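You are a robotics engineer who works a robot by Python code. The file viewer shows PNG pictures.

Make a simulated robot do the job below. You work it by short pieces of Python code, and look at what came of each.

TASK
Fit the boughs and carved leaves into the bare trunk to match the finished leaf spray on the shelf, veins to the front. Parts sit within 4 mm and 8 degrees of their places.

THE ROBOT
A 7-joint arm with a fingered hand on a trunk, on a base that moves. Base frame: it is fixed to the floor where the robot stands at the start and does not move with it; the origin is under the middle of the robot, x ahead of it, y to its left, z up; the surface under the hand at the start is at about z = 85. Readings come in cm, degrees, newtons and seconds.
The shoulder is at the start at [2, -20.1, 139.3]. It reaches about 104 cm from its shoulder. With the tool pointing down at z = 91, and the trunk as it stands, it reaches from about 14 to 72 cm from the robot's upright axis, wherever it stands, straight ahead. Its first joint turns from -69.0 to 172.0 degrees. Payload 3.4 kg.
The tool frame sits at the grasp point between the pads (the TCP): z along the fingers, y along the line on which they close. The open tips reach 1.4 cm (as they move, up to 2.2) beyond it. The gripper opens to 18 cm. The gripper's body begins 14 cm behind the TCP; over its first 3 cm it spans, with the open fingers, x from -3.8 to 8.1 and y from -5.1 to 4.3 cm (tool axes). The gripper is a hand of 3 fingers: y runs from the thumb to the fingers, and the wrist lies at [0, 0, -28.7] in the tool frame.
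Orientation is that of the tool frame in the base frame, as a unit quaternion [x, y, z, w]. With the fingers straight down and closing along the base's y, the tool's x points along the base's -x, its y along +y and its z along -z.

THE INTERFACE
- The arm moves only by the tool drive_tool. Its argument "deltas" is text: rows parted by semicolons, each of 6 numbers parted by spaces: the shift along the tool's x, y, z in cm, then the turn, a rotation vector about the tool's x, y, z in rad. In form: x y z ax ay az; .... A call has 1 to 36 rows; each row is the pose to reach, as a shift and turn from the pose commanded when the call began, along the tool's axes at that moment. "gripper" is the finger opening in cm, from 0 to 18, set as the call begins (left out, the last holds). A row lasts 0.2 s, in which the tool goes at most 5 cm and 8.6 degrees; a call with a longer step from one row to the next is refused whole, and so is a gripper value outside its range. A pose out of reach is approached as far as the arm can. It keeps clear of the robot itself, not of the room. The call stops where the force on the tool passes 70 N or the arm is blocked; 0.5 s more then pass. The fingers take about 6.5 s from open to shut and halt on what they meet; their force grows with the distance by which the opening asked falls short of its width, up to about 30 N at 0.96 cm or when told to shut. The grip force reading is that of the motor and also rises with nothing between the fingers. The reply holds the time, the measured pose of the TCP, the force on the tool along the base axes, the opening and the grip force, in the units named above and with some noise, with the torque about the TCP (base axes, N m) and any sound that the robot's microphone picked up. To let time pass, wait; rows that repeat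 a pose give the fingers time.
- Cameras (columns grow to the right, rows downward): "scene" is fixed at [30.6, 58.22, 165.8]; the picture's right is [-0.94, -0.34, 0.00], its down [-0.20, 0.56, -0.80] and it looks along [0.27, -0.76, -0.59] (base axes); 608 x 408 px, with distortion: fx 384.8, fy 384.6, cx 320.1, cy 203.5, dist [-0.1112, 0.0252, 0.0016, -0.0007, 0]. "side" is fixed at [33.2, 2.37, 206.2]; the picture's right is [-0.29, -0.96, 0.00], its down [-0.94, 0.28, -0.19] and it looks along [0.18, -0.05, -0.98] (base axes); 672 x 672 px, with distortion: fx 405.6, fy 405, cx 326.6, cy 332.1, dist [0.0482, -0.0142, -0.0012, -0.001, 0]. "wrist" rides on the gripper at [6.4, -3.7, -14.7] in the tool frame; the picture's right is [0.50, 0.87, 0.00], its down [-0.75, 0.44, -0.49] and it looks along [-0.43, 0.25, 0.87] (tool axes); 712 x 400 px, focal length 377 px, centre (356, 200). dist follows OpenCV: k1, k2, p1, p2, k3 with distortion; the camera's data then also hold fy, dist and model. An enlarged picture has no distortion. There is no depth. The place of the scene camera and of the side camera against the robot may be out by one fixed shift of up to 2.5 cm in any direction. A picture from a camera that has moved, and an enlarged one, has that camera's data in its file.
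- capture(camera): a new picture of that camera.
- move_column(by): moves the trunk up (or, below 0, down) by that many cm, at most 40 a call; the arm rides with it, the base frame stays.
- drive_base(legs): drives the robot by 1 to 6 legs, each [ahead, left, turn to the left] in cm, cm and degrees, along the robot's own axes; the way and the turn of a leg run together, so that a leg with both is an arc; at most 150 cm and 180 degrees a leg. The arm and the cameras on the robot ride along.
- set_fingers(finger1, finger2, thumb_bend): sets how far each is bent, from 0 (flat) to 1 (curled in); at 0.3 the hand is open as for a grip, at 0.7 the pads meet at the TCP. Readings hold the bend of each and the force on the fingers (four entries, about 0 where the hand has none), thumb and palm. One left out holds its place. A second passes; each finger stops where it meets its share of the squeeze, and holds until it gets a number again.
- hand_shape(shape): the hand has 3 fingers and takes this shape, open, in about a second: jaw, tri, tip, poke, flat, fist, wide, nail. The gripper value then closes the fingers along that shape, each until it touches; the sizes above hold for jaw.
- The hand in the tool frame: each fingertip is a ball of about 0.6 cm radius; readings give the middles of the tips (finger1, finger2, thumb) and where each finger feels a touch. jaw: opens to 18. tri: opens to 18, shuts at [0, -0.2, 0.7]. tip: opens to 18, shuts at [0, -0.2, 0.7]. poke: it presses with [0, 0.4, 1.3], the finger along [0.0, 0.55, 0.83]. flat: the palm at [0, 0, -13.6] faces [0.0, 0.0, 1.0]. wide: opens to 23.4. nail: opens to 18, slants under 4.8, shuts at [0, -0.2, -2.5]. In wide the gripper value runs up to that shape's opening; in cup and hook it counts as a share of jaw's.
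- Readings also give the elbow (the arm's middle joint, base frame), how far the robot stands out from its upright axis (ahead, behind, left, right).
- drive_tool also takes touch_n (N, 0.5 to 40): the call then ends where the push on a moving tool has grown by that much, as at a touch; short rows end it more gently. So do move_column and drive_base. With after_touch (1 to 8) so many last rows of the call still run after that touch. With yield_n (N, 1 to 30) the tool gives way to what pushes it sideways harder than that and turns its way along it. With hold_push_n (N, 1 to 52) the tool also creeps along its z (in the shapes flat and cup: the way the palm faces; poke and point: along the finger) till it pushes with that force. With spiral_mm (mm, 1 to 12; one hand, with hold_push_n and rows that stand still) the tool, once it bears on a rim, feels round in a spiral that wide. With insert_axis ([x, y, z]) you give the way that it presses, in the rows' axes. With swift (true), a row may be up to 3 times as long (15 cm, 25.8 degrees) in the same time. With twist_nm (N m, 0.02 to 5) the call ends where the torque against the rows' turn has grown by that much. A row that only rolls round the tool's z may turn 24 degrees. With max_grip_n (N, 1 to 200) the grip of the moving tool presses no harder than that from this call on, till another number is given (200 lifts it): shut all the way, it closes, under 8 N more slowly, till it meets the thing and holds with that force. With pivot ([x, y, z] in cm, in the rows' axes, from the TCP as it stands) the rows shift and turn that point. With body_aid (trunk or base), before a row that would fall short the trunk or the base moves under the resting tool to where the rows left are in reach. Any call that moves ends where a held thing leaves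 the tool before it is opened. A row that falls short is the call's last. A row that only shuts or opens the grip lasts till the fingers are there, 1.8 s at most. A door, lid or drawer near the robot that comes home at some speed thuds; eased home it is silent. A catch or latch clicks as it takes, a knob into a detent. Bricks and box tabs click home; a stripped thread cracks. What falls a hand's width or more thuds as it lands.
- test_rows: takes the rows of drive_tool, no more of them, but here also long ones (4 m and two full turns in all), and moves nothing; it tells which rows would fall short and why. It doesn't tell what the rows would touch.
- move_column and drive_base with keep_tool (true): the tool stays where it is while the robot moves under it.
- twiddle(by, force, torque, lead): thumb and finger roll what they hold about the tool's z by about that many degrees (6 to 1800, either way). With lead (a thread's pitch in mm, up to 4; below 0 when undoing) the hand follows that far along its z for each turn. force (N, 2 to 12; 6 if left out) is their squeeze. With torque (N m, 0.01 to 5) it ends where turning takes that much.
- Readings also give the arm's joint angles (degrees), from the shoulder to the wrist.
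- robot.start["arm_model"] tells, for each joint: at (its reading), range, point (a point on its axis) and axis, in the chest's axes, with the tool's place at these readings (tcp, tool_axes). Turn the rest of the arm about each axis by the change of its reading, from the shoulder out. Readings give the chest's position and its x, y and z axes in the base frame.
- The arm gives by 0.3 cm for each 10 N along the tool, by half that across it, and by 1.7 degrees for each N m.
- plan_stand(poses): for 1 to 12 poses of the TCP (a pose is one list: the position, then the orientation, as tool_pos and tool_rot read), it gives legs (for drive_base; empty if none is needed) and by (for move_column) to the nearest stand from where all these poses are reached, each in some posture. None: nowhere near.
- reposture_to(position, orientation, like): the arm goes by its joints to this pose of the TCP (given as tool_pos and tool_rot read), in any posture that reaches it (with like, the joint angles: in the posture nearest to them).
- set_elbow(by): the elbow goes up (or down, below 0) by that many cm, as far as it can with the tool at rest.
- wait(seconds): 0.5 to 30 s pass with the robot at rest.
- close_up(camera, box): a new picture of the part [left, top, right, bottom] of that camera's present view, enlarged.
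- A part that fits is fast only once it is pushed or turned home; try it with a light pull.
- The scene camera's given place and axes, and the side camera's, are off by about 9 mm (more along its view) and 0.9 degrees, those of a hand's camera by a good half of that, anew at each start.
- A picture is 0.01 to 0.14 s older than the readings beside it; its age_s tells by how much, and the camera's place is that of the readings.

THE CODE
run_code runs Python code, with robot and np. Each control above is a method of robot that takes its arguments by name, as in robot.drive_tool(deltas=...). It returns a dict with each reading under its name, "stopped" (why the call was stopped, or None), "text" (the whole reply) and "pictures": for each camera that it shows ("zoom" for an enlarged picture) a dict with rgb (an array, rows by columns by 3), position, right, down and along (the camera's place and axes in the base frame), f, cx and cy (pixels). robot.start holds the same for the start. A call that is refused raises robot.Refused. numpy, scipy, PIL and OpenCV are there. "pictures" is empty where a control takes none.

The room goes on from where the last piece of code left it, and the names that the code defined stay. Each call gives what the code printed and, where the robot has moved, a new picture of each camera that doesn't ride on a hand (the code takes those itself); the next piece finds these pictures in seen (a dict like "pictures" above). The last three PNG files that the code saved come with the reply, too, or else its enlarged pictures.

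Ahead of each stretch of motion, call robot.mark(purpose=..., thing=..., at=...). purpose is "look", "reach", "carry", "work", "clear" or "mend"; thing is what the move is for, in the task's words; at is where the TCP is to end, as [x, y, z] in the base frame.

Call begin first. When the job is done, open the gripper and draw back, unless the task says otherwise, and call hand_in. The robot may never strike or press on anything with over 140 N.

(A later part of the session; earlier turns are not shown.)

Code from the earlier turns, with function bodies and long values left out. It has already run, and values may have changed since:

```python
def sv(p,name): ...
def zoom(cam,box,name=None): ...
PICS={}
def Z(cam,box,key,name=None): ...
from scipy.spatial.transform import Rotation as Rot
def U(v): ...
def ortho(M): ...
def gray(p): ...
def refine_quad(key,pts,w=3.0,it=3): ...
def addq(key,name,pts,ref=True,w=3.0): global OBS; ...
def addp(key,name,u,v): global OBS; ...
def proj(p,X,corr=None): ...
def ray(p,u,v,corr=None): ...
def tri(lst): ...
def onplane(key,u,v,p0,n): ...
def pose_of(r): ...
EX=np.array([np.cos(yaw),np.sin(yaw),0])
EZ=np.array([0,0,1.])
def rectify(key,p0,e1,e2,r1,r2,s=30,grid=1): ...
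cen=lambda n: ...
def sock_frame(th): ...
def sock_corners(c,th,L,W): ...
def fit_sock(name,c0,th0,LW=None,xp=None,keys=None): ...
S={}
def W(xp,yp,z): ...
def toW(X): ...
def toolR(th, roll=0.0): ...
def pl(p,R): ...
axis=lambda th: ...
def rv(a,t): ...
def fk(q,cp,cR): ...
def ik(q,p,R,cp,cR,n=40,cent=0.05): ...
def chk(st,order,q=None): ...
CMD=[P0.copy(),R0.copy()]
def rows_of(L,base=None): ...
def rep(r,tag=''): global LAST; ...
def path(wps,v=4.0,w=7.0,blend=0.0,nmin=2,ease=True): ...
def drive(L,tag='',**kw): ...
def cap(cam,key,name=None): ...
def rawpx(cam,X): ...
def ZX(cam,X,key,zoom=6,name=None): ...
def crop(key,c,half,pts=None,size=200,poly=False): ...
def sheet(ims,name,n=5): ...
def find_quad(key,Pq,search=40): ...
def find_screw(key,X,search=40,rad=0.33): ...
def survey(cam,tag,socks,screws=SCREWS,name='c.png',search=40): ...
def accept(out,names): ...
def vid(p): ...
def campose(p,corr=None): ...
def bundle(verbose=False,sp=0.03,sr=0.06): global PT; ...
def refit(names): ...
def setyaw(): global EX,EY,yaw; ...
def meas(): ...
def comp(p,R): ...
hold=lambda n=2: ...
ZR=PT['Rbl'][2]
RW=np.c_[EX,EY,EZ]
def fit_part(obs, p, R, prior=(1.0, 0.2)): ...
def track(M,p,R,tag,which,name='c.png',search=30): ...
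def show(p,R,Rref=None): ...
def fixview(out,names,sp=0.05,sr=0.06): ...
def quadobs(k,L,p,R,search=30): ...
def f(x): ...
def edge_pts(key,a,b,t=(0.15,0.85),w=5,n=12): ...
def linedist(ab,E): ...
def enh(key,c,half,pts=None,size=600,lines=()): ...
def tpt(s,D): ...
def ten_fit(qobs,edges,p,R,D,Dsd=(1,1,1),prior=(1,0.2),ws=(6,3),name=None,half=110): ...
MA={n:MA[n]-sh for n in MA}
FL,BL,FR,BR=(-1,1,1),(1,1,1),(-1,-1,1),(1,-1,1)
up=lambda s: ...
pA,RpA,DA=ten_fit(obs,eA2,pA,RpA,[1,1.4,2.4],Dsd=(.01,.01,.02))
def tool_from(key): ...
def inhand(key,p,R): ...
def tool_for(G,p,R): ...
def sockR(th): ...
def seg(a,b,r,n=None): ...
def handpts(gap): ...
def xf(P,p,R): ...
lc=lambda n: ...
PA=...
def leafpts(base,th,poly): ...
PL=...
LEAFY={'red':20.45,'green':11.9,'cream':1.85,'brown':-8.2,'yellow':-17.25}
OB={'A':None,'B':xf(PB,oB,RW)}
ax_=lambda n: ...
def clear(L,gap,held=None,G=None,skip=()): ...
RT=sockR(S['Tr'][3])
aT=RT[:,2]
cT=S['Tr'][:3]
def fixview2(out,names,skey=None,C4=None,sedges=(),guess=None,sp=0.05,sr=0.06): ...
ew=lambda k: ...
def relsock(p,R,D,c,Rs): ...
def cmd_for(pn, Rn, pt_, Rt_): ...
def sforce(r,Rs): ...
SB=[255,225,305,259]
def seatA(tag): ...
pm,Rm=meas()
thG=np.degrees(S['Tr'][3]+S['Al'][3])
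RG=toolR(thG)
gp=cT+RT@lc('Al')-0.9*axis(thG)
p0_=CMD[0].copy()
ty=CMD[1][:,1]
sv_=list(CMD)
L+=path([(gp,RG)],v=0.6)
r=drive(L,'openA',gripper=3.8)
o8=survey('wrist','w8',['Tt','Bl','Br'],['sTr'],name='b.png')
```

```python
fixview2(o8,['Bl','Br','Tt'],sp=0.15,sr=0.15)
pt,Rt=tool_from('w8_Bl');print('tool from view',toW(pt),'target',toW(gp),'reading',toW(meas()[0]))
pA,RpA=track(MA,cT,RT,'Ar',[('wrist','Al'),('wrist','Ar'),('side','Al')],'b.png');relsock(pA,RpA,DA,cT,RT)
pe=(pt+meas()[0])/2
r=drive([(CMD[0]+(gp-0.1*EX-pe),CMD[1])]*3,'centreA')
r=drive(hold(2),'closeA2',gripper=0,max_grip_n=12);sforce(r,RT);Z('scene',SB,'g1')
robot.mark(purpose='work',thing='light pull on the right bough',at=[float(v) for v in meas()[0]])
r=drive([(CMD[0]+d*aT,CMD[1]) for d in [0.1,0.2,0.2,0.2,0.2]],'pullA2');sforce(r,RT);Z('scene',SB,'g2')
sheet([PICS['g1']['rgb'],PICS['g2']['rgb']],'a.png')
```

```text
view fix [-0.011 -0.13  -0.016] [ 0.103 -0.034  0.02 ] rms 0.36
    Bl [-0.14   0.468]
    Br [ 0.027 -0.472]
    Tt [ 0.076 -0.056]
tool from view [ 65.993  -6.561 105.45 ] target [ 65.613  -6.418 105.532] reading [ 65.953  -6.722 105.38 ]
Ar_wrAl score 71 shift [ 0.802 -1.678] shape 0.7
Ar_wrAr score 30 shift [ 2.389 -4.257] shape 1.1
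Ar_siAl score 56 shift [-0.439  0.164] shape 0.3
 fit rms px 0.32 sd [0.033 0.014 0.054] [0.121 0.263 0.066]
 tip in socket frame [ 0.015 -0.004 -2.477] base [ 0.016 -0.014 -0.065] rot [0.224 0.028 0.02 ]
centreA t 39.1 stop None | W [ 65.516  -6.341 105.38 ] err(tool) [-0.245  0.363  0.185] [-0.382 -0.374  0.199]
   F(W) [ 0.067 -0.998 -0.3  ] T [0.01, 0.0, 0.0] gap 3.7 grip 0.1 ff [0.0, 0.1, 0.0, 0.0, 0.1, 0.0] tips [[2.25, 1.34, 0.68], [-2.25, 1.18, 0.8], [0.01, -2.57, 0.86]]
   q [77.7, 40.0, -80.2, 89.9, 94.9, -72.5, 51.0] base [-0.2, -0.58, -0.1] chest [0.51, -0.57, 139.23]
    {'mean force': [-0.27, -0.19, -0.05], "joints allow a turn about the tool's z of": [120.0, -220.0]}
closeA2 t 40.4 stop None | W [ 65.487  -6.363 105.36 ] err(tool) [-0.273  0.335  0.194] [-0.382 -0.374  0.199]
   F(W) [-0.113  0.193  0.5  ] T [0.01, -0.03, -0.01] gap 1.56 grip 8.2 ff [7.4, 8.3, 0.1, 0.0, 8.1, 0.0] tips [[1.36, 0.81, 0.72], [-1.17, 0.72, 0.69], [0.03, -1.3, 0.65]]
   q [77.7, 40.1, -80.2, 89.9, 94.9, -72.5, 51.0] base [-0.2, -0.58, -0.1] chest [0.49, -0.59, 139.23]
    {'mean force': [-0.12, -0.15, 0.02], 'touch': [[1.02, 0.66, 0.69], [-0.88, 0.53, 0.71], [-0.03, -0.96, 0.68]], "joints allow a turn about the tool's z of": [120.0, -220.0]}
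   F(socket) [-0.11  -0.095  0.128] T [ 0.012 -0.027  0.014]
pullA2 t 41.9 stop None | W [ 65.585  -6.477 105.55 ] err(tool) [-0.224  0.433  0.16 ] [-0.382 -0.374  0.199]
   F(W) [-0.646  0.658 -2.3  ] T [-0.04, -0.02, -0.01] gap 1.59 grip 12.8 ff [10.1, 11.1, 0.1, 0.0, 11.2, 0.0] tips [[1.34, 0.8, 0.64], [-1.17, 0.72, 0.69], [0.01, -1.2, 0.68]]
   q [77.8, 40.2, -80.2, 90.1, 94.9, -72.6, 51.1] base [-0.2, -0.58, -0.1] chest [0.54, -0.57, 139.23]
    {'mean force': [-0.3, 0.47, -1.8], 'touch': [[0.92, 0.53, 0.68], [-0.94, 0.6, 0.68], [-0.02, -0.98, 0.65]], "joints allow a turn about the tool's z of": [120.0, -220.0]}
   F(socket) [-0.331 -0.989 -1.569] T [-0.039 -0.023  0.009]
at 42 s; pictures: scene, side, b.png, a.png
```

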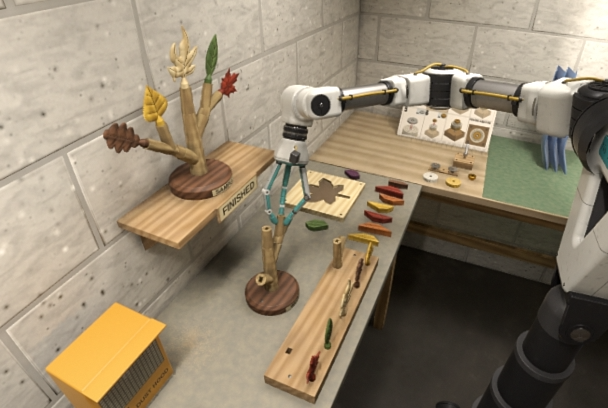

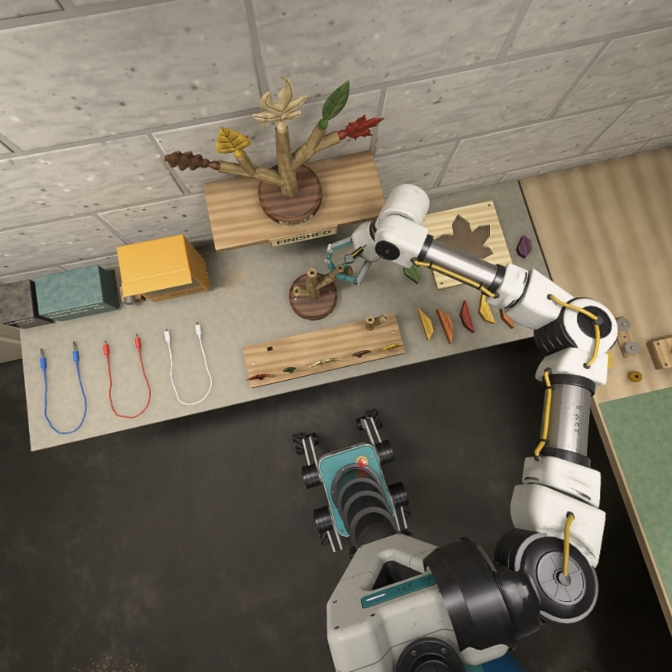

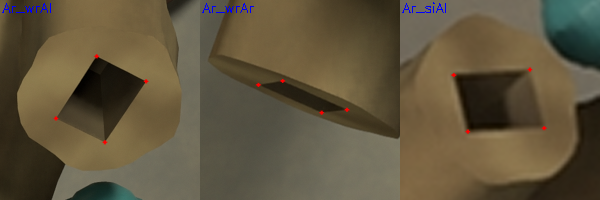

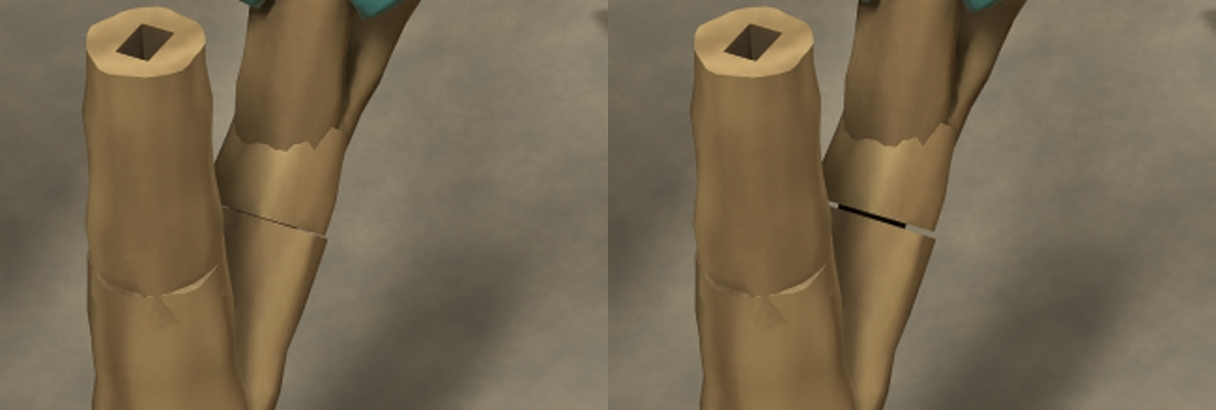

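```python
robot.mark(purpose='work',thing='press the right bough home',at=[float(v) for v in meas()[0]-0.2*aT])
r=drive([(CMD[0]-d*aT,CMD[1]) for d in [0.25,0.5,0.65,0.65,0.65]],'seatA');sforce(r,RT)
robot.mark(purpose='clear',thing='right bough',at=[float(v) for v in gp+4*axis(thG)])
r=drive([(CMD[0]+0.3*aT,CMD[1])]*3,'relA',gripper=4.2)
OB['A']=xf(PA,cT,RT)
R_up=toolR(0)
def leaf_goal(n,h): return W(45.1+0.3,LEAFY[n],ZR+h+0.7)
L=path([(CMD[0]+4.5*axis(thG),CMD[1]),(W(55,-1,113),toolR(-10)),comp(leaf_goal('green',15),R_up),comp(leaf_goal('green',11.5),R_up)],v=2.5,blend=1.3)
clear(L,4.2);clear(L[3:],4.2);print(robot.test_rows(deltas=rows_of(L))['text'])
```

```text
seatA t 43.3 stop None | W [ 65.475  -6.324 105.39 ] err(tool) [-0.392  0.322 -0.235] [-0.54  -0.369  0.165]
   F(W) [-0.974 -4.877  1.9  ] T [-0.06, 0.03, 0.01] gap 1.69 grip 11.8 ff [11.1, 13.2, 0.1, 0.0, 12.5, 0.0] tips [[1.34, 0.75, 0.58], [-1.33, 0.71, 0.64], [0.01, -1.2, 0.68]]
   q [77.7, 39.8, -80.2, 90.0, 94.6, -72.5, 51.4] base [-0.2, -0.59, -0.1] chest [0.53, -0.73, 139.29]
    {'mean force': [-0.78, -3.74, 2.11], 'touch': [[0.85, 0.6, 0.59], [-1.0, 0.62, 0.73], [-0.04, -0.83, 0.64]], "joints allow a turn about the tool's z of": [120.0, -220.0]}
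   F(socket) [-0.526 -1.094  4.192] T [-0.062  0.025 -0.012]
relA t 44.5 stop None | W [ 65.54   -6.109 105.55 ] err(tool) [-0.019  0.388 -0.013] [-0.492 -0.293  0.341]
   F(W) [-0.225 -1.118 -0.2  ] T [0.0, 0.02, -0.02] gap 4.07 grip 0.1 ff [0.1, 0.0, 0.0, 0.1, 0.1, 0.0] tips [[2.3, 1.4, 0.79], [-2.53, 1.45, 0.66], [-0.01, -2.64, 0.73]]
   q [77.7, 39.9, -80.1, 90.2, 94.7, -72.5, 51.4] base [-0.2, -0.57, -0.1] chest [0.49, -0.52, 139.29]
    {'mean force': [0.01, -0.82, 0.1], "joints allow a turn about the tool's z of": [120.0, -220.0]}
18 rows; clear: {('hand', 'A'): (0.4, 0), ('hand', 'green'): (1.6, 17), ('hand', 'trunk'): (2.4, 0), ('hand', 'shelf'): (3.1, 0), ('hand', 'sign'): (2.4, 0)}
15 rows; clear: {('hand', 'A'): (1.9, 0), ('hand', 'green'): (1.6, 14)}
every row is in reach
fingertips at the last pose, as now bent (base frame): [[47.7, 11.0, 99.5], [47.4, 6.2, 99.6], [43.5, 8.9, 99.6]]
at 45 s; pictures: scene, side
```

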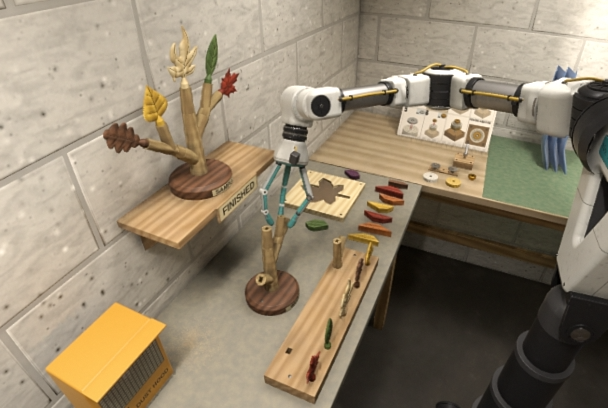

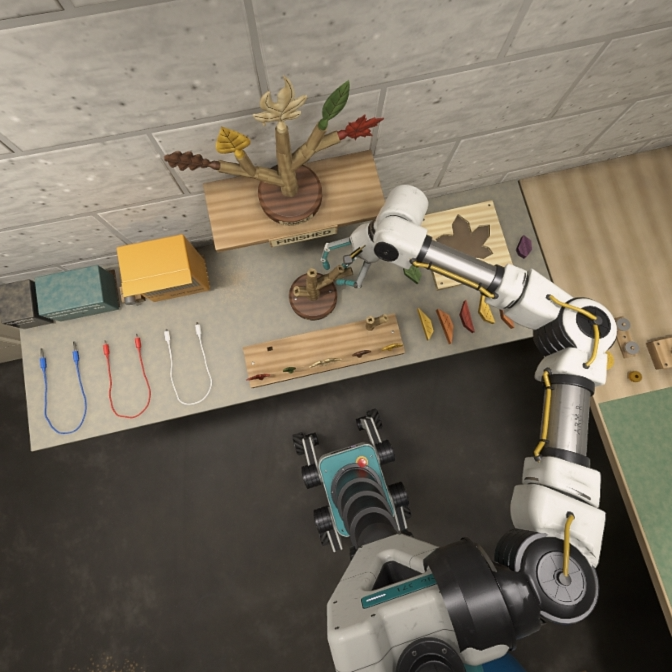

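```python
Z('scene',SB,'g1')
for n in LEAFY:
    ZX('side',W(45.1,LEAFY[n],ZR+4),'r_d_'+n,10);ZX('scene',W(45.1,LEAFY[n],ZR+5),'r_s_'+n,7)
robot.mark(purpose='reach',thing='green leaf in the rack',at=[float(v) for v in leaf_goal('green',4.3)])
r=drive(L,'toGreen')
cap('wrist','w9','a.png')
o9=survey('wrist','w9',['Tt','Tl','Bl'],['sRr','sTl','sTr','pfl'],name='b.png')
ims=[]
a=np.linspace(0,2*np.pi,16,endpoint=False)
for c in 'ds':
  for n in LEAFY:
    k=f'r_{c}_{n}';X=W(45.1,LEAFY[n],ZR+.03);ims.append(crop(k,proj(k,X)[0],55,proj(k,X+0.8*np.c_[np.cos(a),np.sin(a),0*a]),size=260))
sheet(ims,'c.png')
```

```text
toGreen t 48.7 stop None | W [ 45.462  11.9   100.3  ] err(tool) [-0.028  0.45   0.158] [-0.145 -0.299  0.138]
   F(W) [-0.426  0.372 -0.3  ] T [0.01, -0.01, 0.01] gap 4.14 grip 0.1 ff [0.0, 0.1, 0.0, 0.1, 0.0, 0.0] tips [[2.38, 1.42, 0.7], [-2.43, 1.42, 0.76], [0.02, -2.72, 0.7]]
   q [81.1, 15.0, -96.3, 109.7, 78.9, -85.0, 99.1] base [-0.2, -0.58, -0.1] chest [0.45, -0.27, 139.13]
    {"joints allow a turn about the tool's z of": [80.0, -270.0]}
w9_Tl score 97 shift [9.711 3.368] shape 0.2
w9_sRr score 0.12 shift [12.934  1.608]
w9_sTl score 0.11 shift [8.83  4.743]
w9_sTr score 0.10 shift [9.643 3.057]
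at 49 s; pictures: scene, side, a.png, b.png, c.png
```

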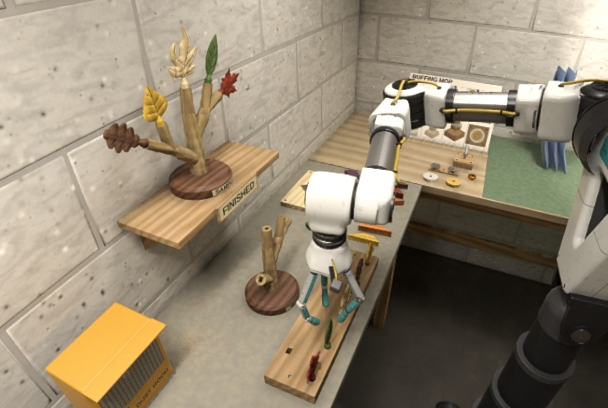

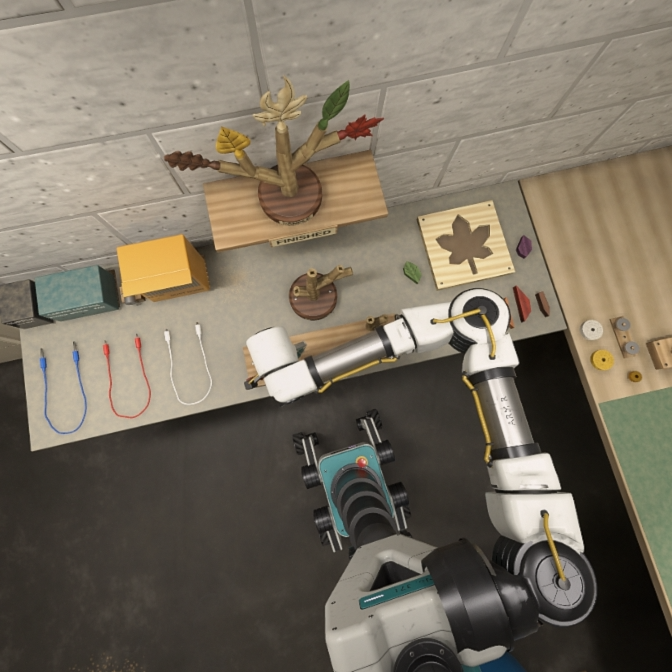

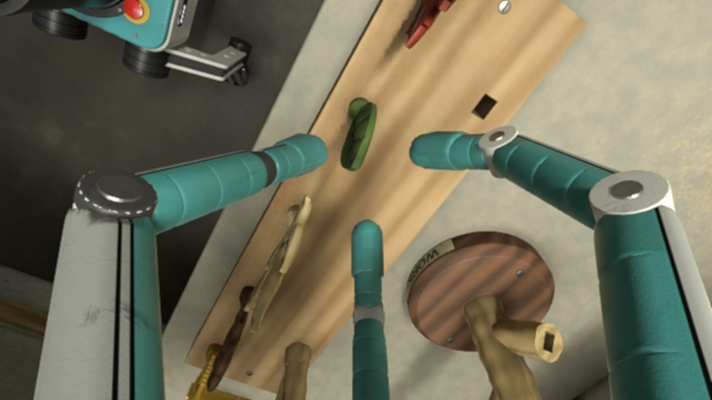

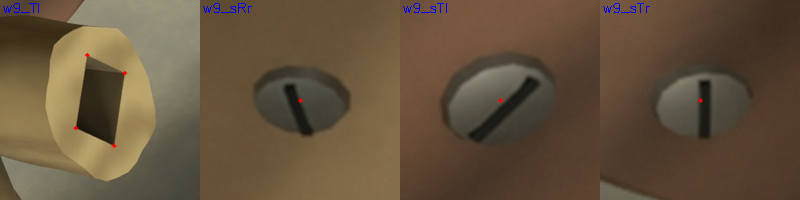

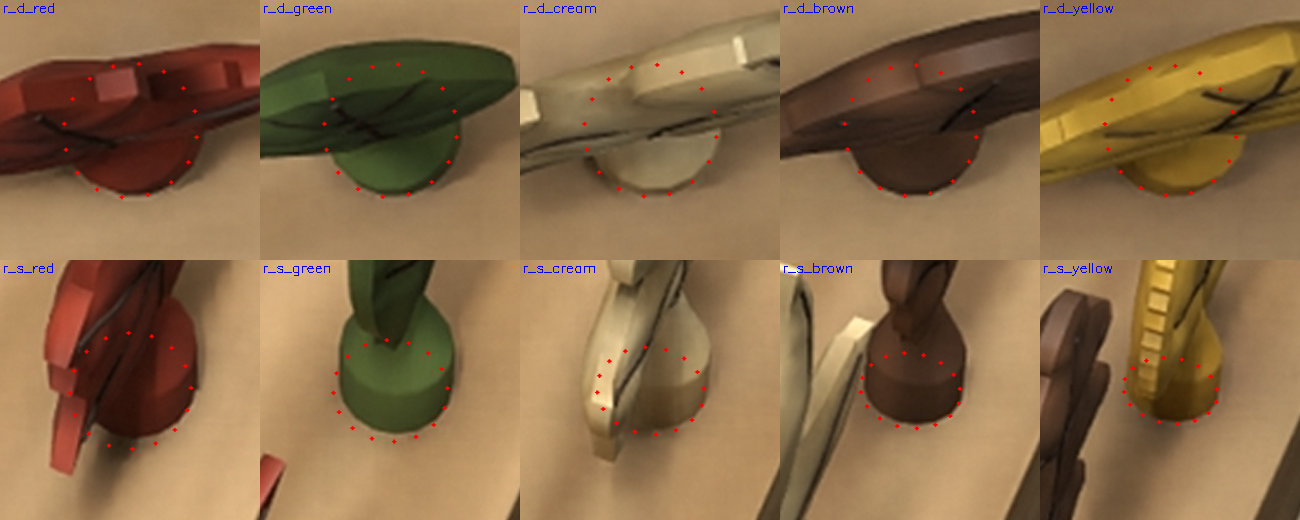

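```python
fixview2(o9,list(o9),sp=0.1,sr=0.1)
LEAFY={'red':20.39,'green':11.83,'cream':1.82,'brown':-8.25,'yellow':-17.33}
ZX('wrist',W(45.1,LEAFY['green'],ZR+5),'G_pre',4,'a.png')
def comp2(p,R,key):
    pt,Rt=tool_from(key);pm,Rm=meas();pm=(pm+pt)/2;Rm=ortho(Rm+Rt)
    return np.array(p)+(CMD[0]-pm), ortho(CMD[1]@Rm.T@R)
g=leaf_goal('green',4.5)
r=drive(path([comp2(g,R_up,'w9')],v=1.6),'downG',gripper=3.0)
print('off',R_up.T@(meas()[0]-g))
GB=[230,80,510,237];Z('wrist',GB,'G_pre2','b.png')
r=drive(hold(3),'closeG',gripper=0,max_grip_n=15)
Z('wrist',GB,'G_grip','c.png')
```

```text
view fix [-0.114 -0.065 -0.11 ] [ 0.028 -0.097  0.016] rms 0.47
    Tl [0.041 0.115]
    sRr [-0.612  0.174]
    sTl [ 0.198 -0.717]
    sTr [-0.261 -0.241]
downG t 50.5 stop None | W [45.502 11.742 93.54 ] err(tool) [-0.106  0.504  0.066] [-0.309 -0.128  0.253]
   F(W) [-0.093 -0.107  0.2  ] T [0.01, -0.02, -0.02] gap 3.01 grip 0.1 ff [0.1, 0.1, 0.1, 0.0, 0.0, 0.0] tips [[1.91, 1.13, 0.78], [-1.8, 1.0, 0.68], [-0.09, -2.12, 0.71]]
   q [75.9, 14.5, -101.1, 106.3, 72.1, -80.2, 98.7] base [-0.2, -0.58, -0.1] chest [0.45, -0.29, 139.15]
    {"joints allow a turn about the tool's z of": [90.0, -270.0]}
off [-0.088  0.102 -0.075]
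closeG t 52.2 stop None | W [45.463 11.729 93.51 ] err(tool) [-0.118  0.465  0.096] [-0.309 -0.128  0.253]
   F(W) [-0.007  0.1    0.1  ] T [0.0, 0.04, -0.04] gap 0.79 grip 14.8 ff [12.4, 11.6, 0.0, 0.1, 17.8, 0.0] tips [[0.38, 0.48, 0.61], [-0.29, 0.59, 0.45], [-0.01, -1.05, 0.7]]
   q [75.9, 14.5, -101.1, 106.3, 72.1, -80.1, 98.7] base [-0.2, -0.58, -0.1] chest [0.45, -0.28, 139.15]
    {'mean force': [-0.06, 0.14, -0.04], 'touch': [[0.15, 0.23, 0.74], [-0.23, 0.28, 0.6], [-0.04, -0.61, 0.7]], "joints allow a turn about the tool's z of": [90.0, -270.0]}
at 52 s; pictures: scene, side, a.png, b.png, c.png
```

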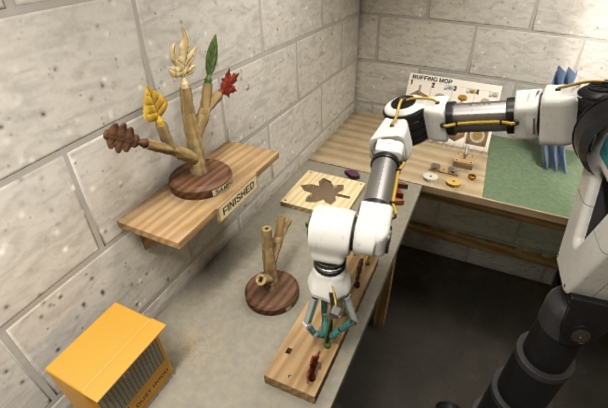

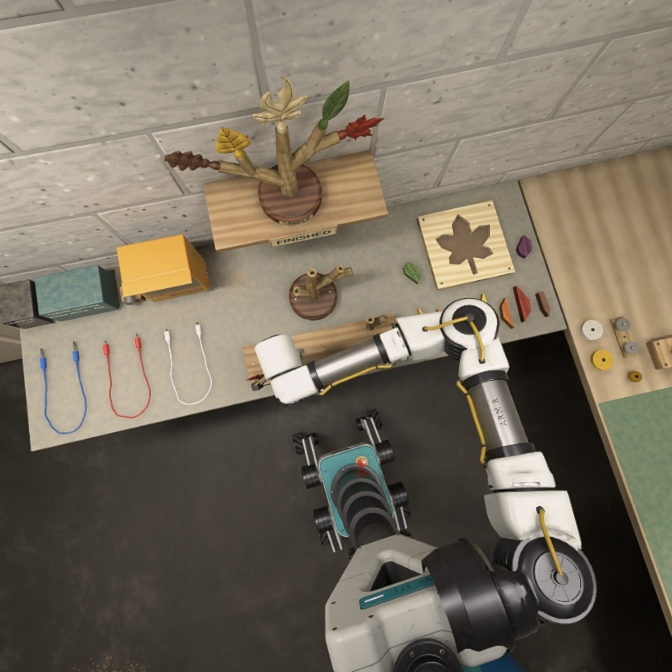

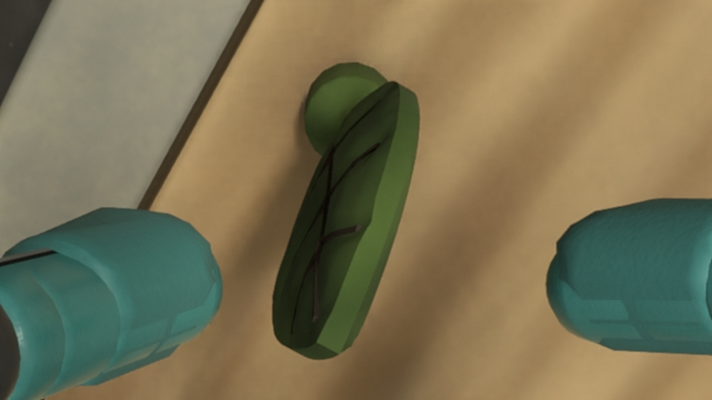

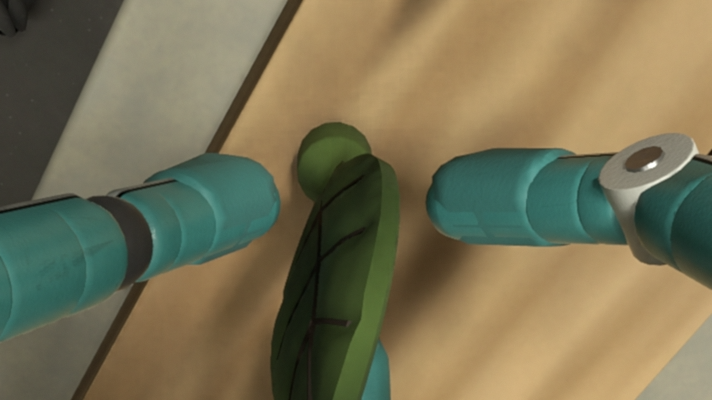

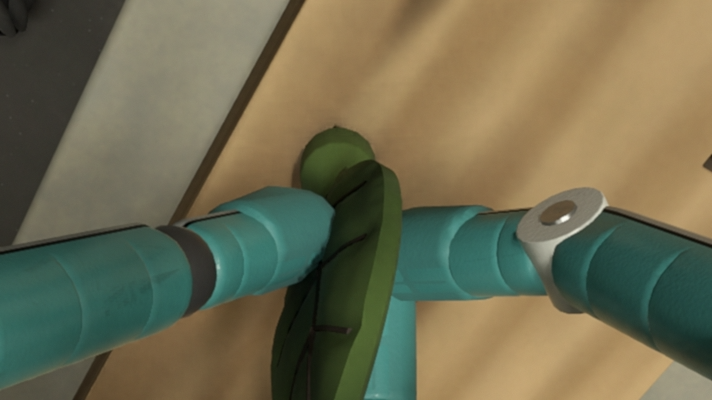

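```python
robot.mark(purpose='carry',thing='green leaf to the upper limb of the right bough',at=[float(v) for v in cT+RT@lc('Al')+5.2*axis(thG)])
pL,RL=W(45.1,LEAFY['green'],ZR+.06),RW.copy();pm,Rm=meas();G=(Rm.T@(pL-pm),Rm.T@RL)
r=drive(path([(CMD[0]+4.5*EZ,CMD[1])],v=0.9),'liftG')
pm,Rm=meas();pL,RL=pm+Rm@G[0],Rm@G[1]
o=survey('wrist','w10',['Tl'],['sRr','sTl','sTr'],name=None or 'x.png')
ZX('wrist',pL,'G_l_w',6,'a.png');ZX('scene',pL+1*EZ,'G_l_s',9,'b.png');cap('wrist','w10','c.png')
```

```text
liftG t 54.0 stop None | W [45.43  11.767 98.12 ] err(tool) [-0.08   0.432 -0.014] [-0.304  0.034  0.253]
   F(W) [-0.599 -0.04   0.3  ] T [-0.02, -0.01, 0.01] gap 0.94 grip 15.0 ff [10.6, 10.6, 0.1, 0.1, 20.8, 0.0] tips [[0.41, 0.3, 0.55], [-0.23, 0.36, 0.58], [0.04, -1.21, 0.69]]
   q [79.0, 15.3, -97.7, 109.3, 75.9, -83.6, 99.5] base [-0.2, -0.58, -0.1] chest [0.45, -0.29, 139.15]
    {'touch': [[0.31, -0.07, 0.78], [-0.37, -0.06, 0.62], [0.01, -0.83, 0.75]], "joints allow a turn about the tool's z of": [90.0, -270.0]}
w10_Tl score 51 shift [19.357 11.933] shape 18.2
w10_sRr score 0.12 shift [4.774 6.639]
w10_sTl score 0.11 shift [15.665  6.999]
w10_sTr score 0.09 shift [11.21   7.917]
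at 54 s; pictures: scene, side, a.png, b.png, c.png
```

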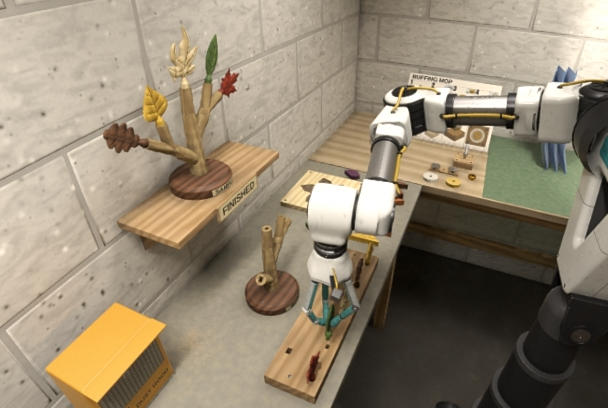

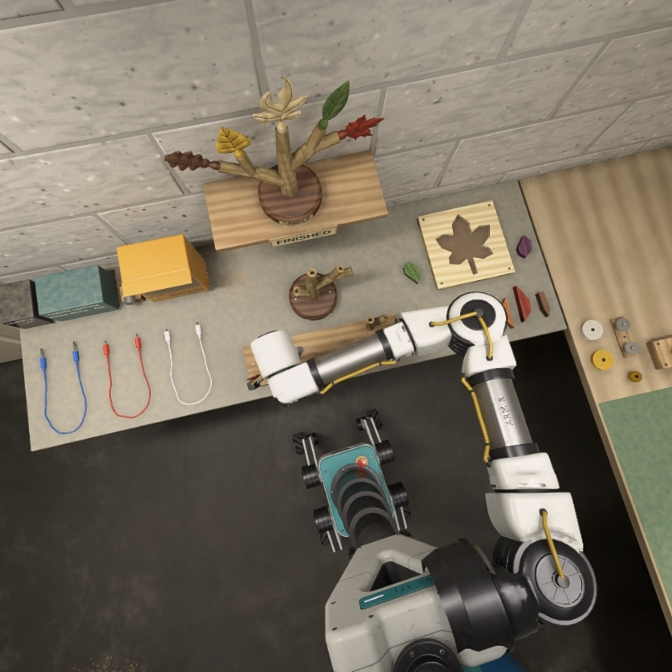

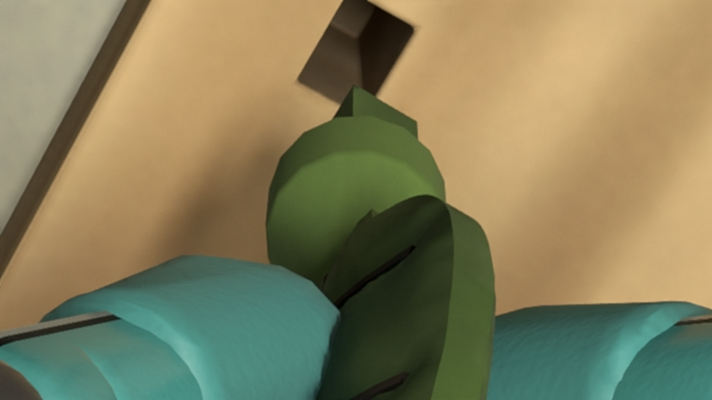

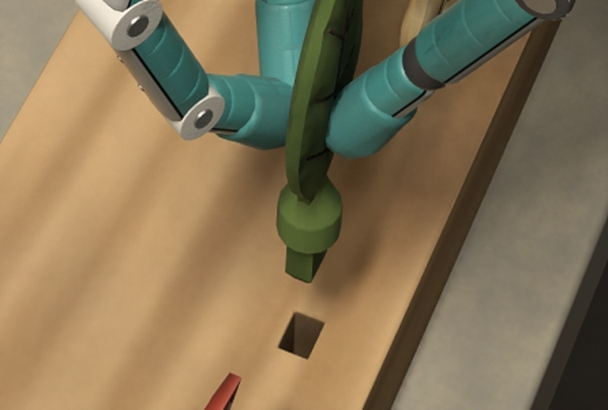

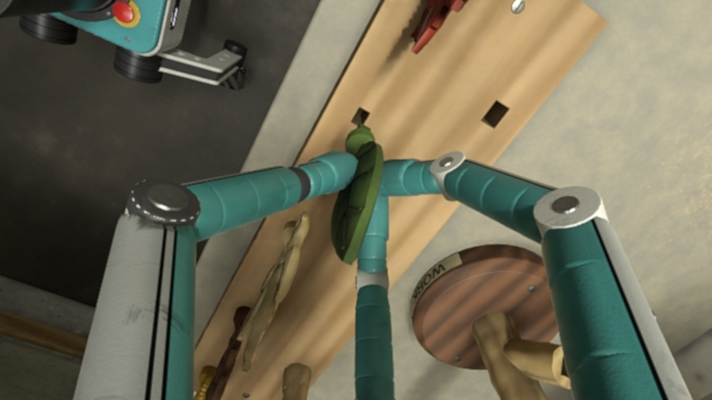

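```python
o2_=survey('wrist','w10',[],['sRl'],name='x.png');o.update(o2_)
fixview2(o,['sRr','sTl','sTr'],sp=0.1,sr=0.1)
DL=np.array([0.72,1.02,1.6])
tipl=np.array([0,0,10.1]);p00=W(45.1,LEAFY['green'],ZR+.06)
ZX('wrist',pL+RL@tipl,'G_l_wt',6);ZX('scene',pL+RL@tipl,'G_l_st',9)
ims=[]
for k,X,h in [('r_d_green',p00+RW@tipl,30),('r_s_green',p00+RW@tipl,30),('G_pre',p00+RW@tipl,60),('G_l_wt',pL+RL@tipl,150),('G_l_st',pL+RL@tipl,60)]:
    c=proj(k,X)[0];print(k,c,h);ims.append(enh(k,c,h,[c],300))
sheet(ims,'a.png')
pL,RL=fit_part([('G_l_w',[tpt(FL,DL),tpt(BL,DL)],[(353,85),(417,121)]),('G_l_s',[tpt(FL,DL),tpt(BL,DL)],[(311,280),(285,272)])],pL,RL,prior=(.2,.05));show(pL,RL)
E=[('G_l_w',FL,BL,(.1,.9)),('G_l_w',FL,FR,(.05,.3)),('G_l_w',FL,up(FL),(.08,.3)),('G_l_w',BL,up(BL),(.03,.15)),('G_l_s',FL,up(FL),(.1,.45)),('G_l_s',BL,up(BL),(.1,.45)),('G_l_s',FL,FR,(.15,.8))]
pL,RL,D_=ten_fit([],E,pL,RL,DL,Dsd=(.005,.005,.01),prior=(.3,.05),ws=(4,3),name='b.png',half=90);show(pL,RL)
```

```text
w10_sRl score 0.13 shift [ 24.841 -12.131]
view fix [-0.099 -0.027  0.154] [ 0.031 -0.072 -0.043] rms 0.61
    sRr [0.47  0.222]
    sTl [-0.595 -0.205]
    sTr [-0.109 -0.079]
r_d_green [318.072 313.871] 30
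r_s_green [307.082  96.452] 30
G_pre [362.256 346.546] 60
G_l_wt [356.018 199.934] 150
G_l_st [303.534 202.541] 60
 fit rms px 0.35 sd [0.046 0.074 0.044] [2.665 1.794 0.797]
 pose W [45.071 11.883 93.286] rot [ 0.657  4.505 -1.176]
D [0.711 1.02  1.6  ] sd [0.031 0.064 0.089] [2.548 1.527 0.615] [0.005 0.005 0.01 ]
   G_l_w (-1, 1, 1) (1, 1, 1) 0.07 0.25
   G_l_w (-1, 1, 1) (-1, -1, 1) 0.26 0.16
   G_l_w (-1, 1, 1) (-1, 1, 0) 0.05 0.10
   G_l_w (1, 1, 1) (1, 1, 0) -0.26 0.09
   G_l_s (-1, 1, 1) (-1, 1, 0) -0.02 1.22
   G_l_s (1, 1, 1) (1, 1, 0) 0.07 0.02
   G_l_s (-1, 1, 1) (-1, -1, 1) 0.04 0.05
 pose W [44.916 11.86  93.26 ] rot [ 1.453 -1.185 -1.096]
at 54 s; pictures: x.png, a.png, b.png
```

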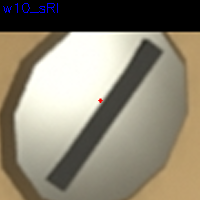

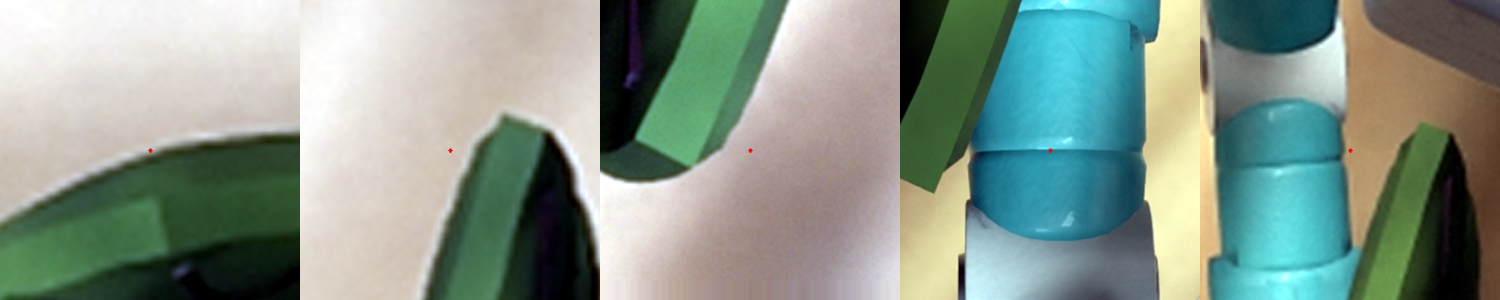

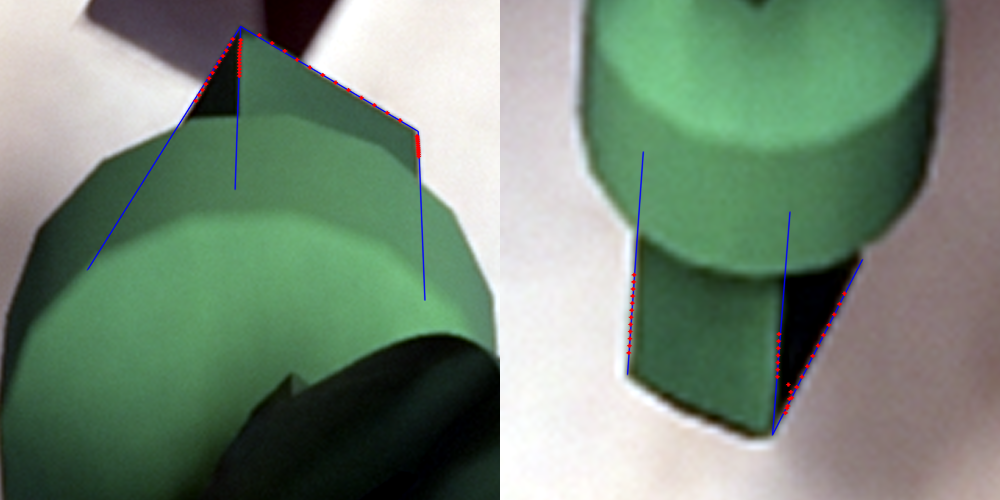

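```python
tb_,e1=tri([('r_d_green',319.5,323.9),('r_s_green',317.5,89.3),('G_pre',339.1,353.3)]);tf_,e2=tri([('r_d_green',321.7,334.3),('r_s_green',326.7,92.5),('G_pre',316.7,342.1)])
print(toW(tb_)-toW(p00),e1,toW(tf_)-toW(p00),e2)
hq=refine_quad('G_l_s',[(278,349),(295,312),(324,321),(308,359)]);H=np.array([toW(onplane('G_l_s',*q,[0,0,ZR+.03],EZ)) for q in hq]);print(H,H.mean(0))
ZX('side',W(81,-8.5,143),'mG_d',8,'a.png');ZX('scene',W(81,-8.5,143),'mG_s',6,'b.png');sv(PICS['G_l_wt'],'c.png')
```

```text
[-0.32  -0.017 10.595] [0.001, 0.01, 0.008] [-0.61  -0.021 10.595] [0.017, 0.022, 0.007]
[[45.501 12.346 88.295]
 [45.503 11.188 88.295]
 [44.654 11.189 88.295]
 [44.655 12.353 88.295]] [45.078 11.769 88.295]
at 54 s; pictures: a.png, b.png, c.png
```

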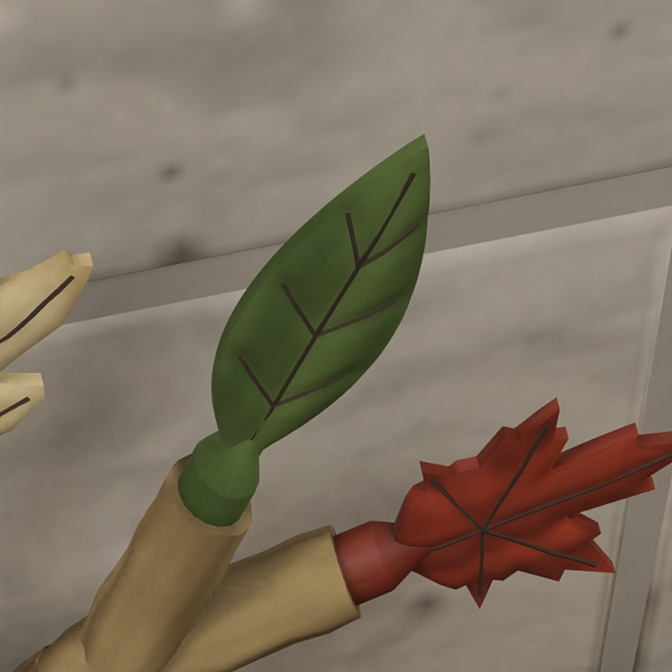

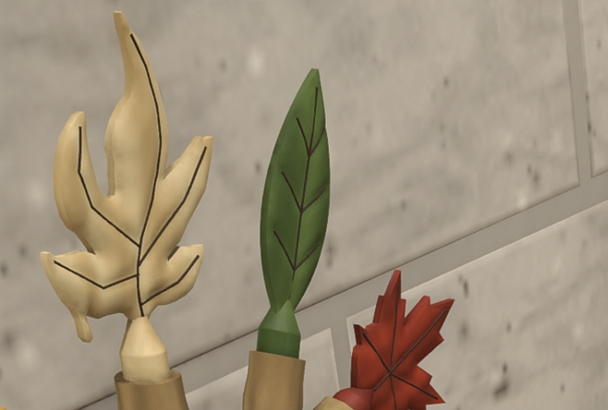

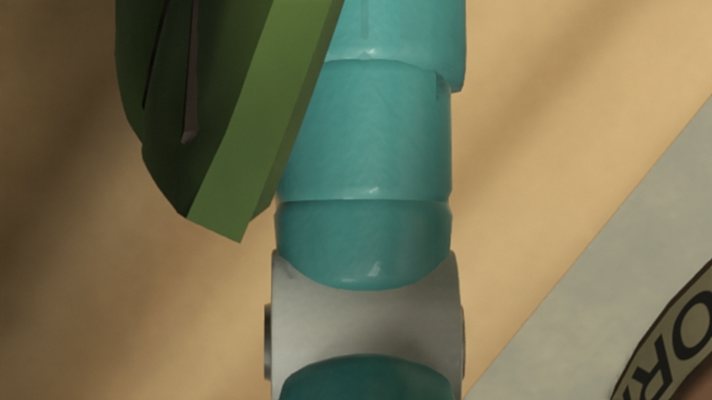

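```python
for n,a,b in [('tipback',(425,134),(312,68)),('tipfront',(429,148),(318,69)),('collar',(215,492),(278,352))]:
    X,e=tri([('mG_d',*a),('mG_s',*b)]);print(n,toW(X),e)
p00=W(45.08,11.79,ZR+.08);TG=(np.array([tb_,tf_])-p00)@RW;print(TG)
qo=[('G_l_wt',TG,np.array([(240,243),(186,217)])),('G_l_st',TG,np.array([(332.3,191.3),(343.5,194.1)]))]
pL,RL,D_=ten_fit(qo,E,pL,RL,DL,Dsd=(.005,.005,.3),prior=(.3,.1),ws=(4,3),name='b.png',half=90);show(pL,RL)
GG=inhand('G_l_w',pL,RL);print(GG)
pA,RpA=track(MA,cT,RT,'Ar2',[('scene','Al'),('side','Al')],'a.png');relsock(pA,RpA,DA,cT,RT)
pA,RpA=fit_part([quadobs(k,MA[k[-2:]],cT,RT) for k in ['Ar_wrAl','Ar_wrAr','Ar2_scAl','Ar2_siAl']],cT,RT);relsock(pA,RpA,DA,cT,RT)
dth=-Rot.from_matrix(RW.T@RpA).as_rotvec()[0]
S['G']=np.r_[pA+RpA@lc('Al'),dth+S['Al'][3],1.028,.727];S['R']=np.r_[pA+RpA@lc('Ar'),dth+S['Ar'][3],1.028,.727]
print(toW(S['G'][:3]),np.degrees(S['G'][3]),toW(S['R'][:3]),np.degrees(S['R'][3]))
cS,RS=S['G'][:3],sockR(S['G'][3]);aS=RS[:,2]
h1=tool_for(GG,cS+4.8*aS,RS);h0=tool_for(GG,cS+2.9*aS,RS);OB['green']=None
L=path([(W(47,10,104),toolR(-3)),(W(58,-7,115.5),toolR(-18)),comp(*h1),comp(*h0)],v=2.5,blend=1.2)
clear(L,0.8,PL['green'],GG);print(robot.test_rows(deltas=rows_of(L))['text'])
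```

```text
tipback [ 81.245 -10.186 147.763] [0.008, 0.008]
tipfront [ 80.958 -10.19  147.743] [0.024, 0.024]
collar [ 81.554  -5.989 138.211] [0.017, 0.017]
[[-0.3    0.023 10.575]
 [-0.59   0.019 10.575]]
D [0.711 1.02  1.575] sd [0.014 0.022 0.1  ] [0.345 0.188 0.571] [0.005 0.005 0.125]
   G_l_w (-1, 1, 1) (1, 1, 1) 0.09 0.29
   G_l_w (-1, 1, 1) (-1, -1, 1) 0.39 0.10
   G_l_w (-1, 1, 1) (-1, 1, 0) -0.02 0.62
   G_l_w (1, 1, 1) (1, 1, 0) -0.25 0.03
   G_l_s (-1, 1, 1) (-1, 1, 0) -0.04 1.25
   G_l_s (1, 1, 1) (1, 1, 0) 0.02 0.02
   G_l_s (-1, 1, 1) (-1, -1, 1) -0.02 0.06
   G_l_wt [-0.4 -0.9  0.9  0.8]
   G_l_st [ 0.4 -1.   1.1  0.5]
 pose W [44.914 11.888 93.234] rot [ 0.323 -1.328 -0.921]
(array([ 0.042, -0.414,  4.781]), array([[-0.013,  1.   ,  0.001],
       [ 1.   ,  0.014, -0.02 ],
       [-0.02 ,  0.001, -1.   ]]))
Ar2_scAl score 56 shift [1.94  2.254] shape 8.3
Ar2_siAl score 73 shift [-0.025  1.939] shape 0.3
 fit rms px 0.10 sd [0.488 0.305 0.9  ] [2.433 2.854 2.14 ]
 tip in socket frame [-0.073  0.015 -2.508] base [-0.073 -0.006 -0.095] rot [ 0.502 -0.003 -0.618]
Ar_wrAl score 71 [ 0.802 -1.678] 0.7
Ar_wrAr score 30 [ 2.389 -4.257] 1.1
Ar2_scAl score 56 [1.94  2.254] 8.3
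Ar2_siAl score 73 [-0.025  1.939] 0.3
 fit rms px 2.06 sd [0.032 0.007 0.021] [0.062 0.266 0.048]
 tip in socket frame [ 0.032 -0.053 -2.504] base [ 0.031 -0.058 -0.091] rot [ 0.122 -0.017 -0.011]
[ 65.642  -6.778 106.24 ] -24.524233905287687 [ 65.639  -9.986 102.658] -72.50870715474592
19 rows; clear: {('hand', 'shelf'): (2.6, 18), ('hand', 'sign'): (3.0, 18), ('part', 'A'): (-0.1, 18), ('part', 'red'): (3.7, 0), ('part', 'rack'): (3.5, 0)}
every row is in reach
fingertips at the last pose, as now bent (base frame): [[65.5, -13.9, 112.9], [65.4, -14.5, 112.6], [64.0, -14.1, 112.6]]
at 54 s; pictures: scene, side, b.png, a.png
```

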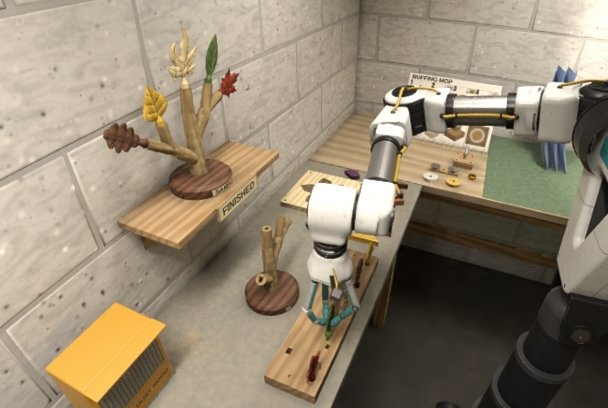

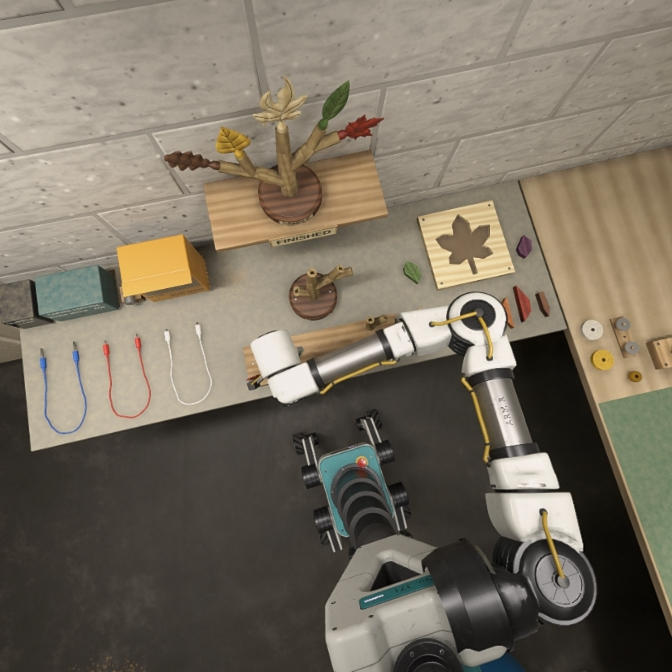

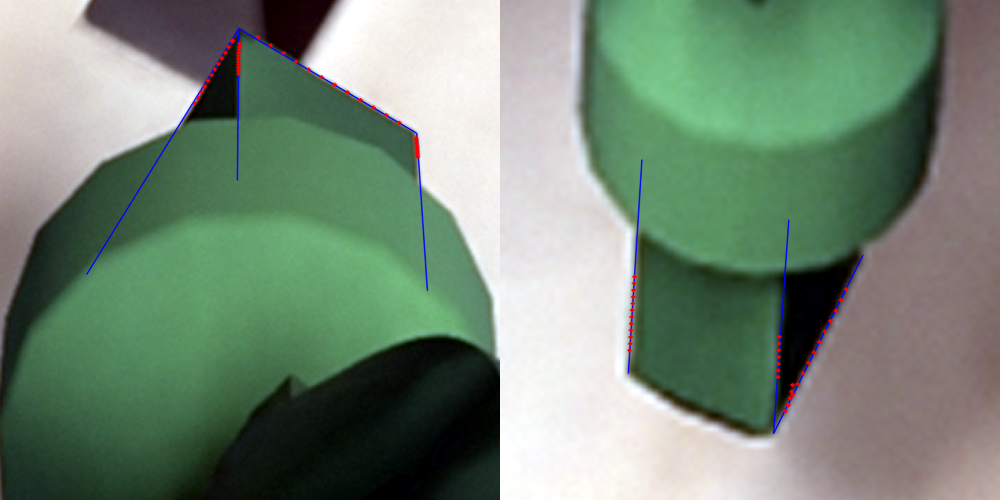

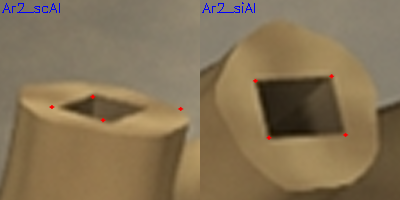

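```python
robot.mark(purpose='carry',thing='green leaf to the upper limb of the right bough',at=[float(v) for v in tool_for(GG,cS,RS)[0]])
r=drive(L+[L[-1]],'carryG')
pm,Rm=meas();pL,RL=pm+Rm@GG[0],Rm@GG[1];relsock(pL,RL,DL,cS,RS)
o=survey('wrist','w11',['Bl','Br','Tt'],['sTr','sRr'],name='x.png')
ZX('wrist',pL+RL@TG.mean(0),'G_h_wt');ZX('scene',pL+RL@TG.mean(0),'G_h_st',9)
ZX('wrist',cS+1.0*aS,'G_h_w',6,'a.png');ZX('side',cS+1.5*aS,'G_h_d',12,'b.png');ZX('scene',cS+1.5*aS,'G_h_s',12,'c.png')
```

```text
carryG t 58.4 stop None | W [ 65.96 -10.09 113.23] err(tool) [-0.142  0.237 -0.112] [-0.527 -0.391  0.216]
   F(W) [ 0.832 -0.445  0.   ] T [0.01, 0.02, 0.02] gap 0.95 grip 15.0 ff [11.1, 10.6, 0.0, 0.0, 21.4, 0.1] tips [[0.41, 0.3, 0.55], [-0.37, 0.32, 0.53], [0.02, -1.13, 0.65]]
   q [84.7, 42.5, -78.3, 87.9, 102.1, -80.5, 47.4] base [-0.2, -0.58, -0.1] chest [0.37, -0.66, 139.06]
    {'touch': [[0.31, 0.05, 0.79], [-0.28, 0.01, 0.59], [-0.03, -0.85, 0.68]], "joints allow a turn about the tool's z of": [130.0, -220.0]}
 tip in socket frame [-0.173 -0.118  1.361] base [-0.178 -0.106  2.961] rot [-0.422 -0.151 -0.102]
w11_Bl score 146 shift [7.07  7.999] shape 0.5
w11_Br score 73 shift [7.826 7.382] shape 0.4
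w11_Tt score 97 shift [ 3.383 10.38 ] shape 1.9
w11_sTr score 0.09 shift [0.936 3.033]
w11_sRr score 0.16 shift [6.823 6.761]
at 58 s; pictures: scene, side, a.png, b.png, c.png
```

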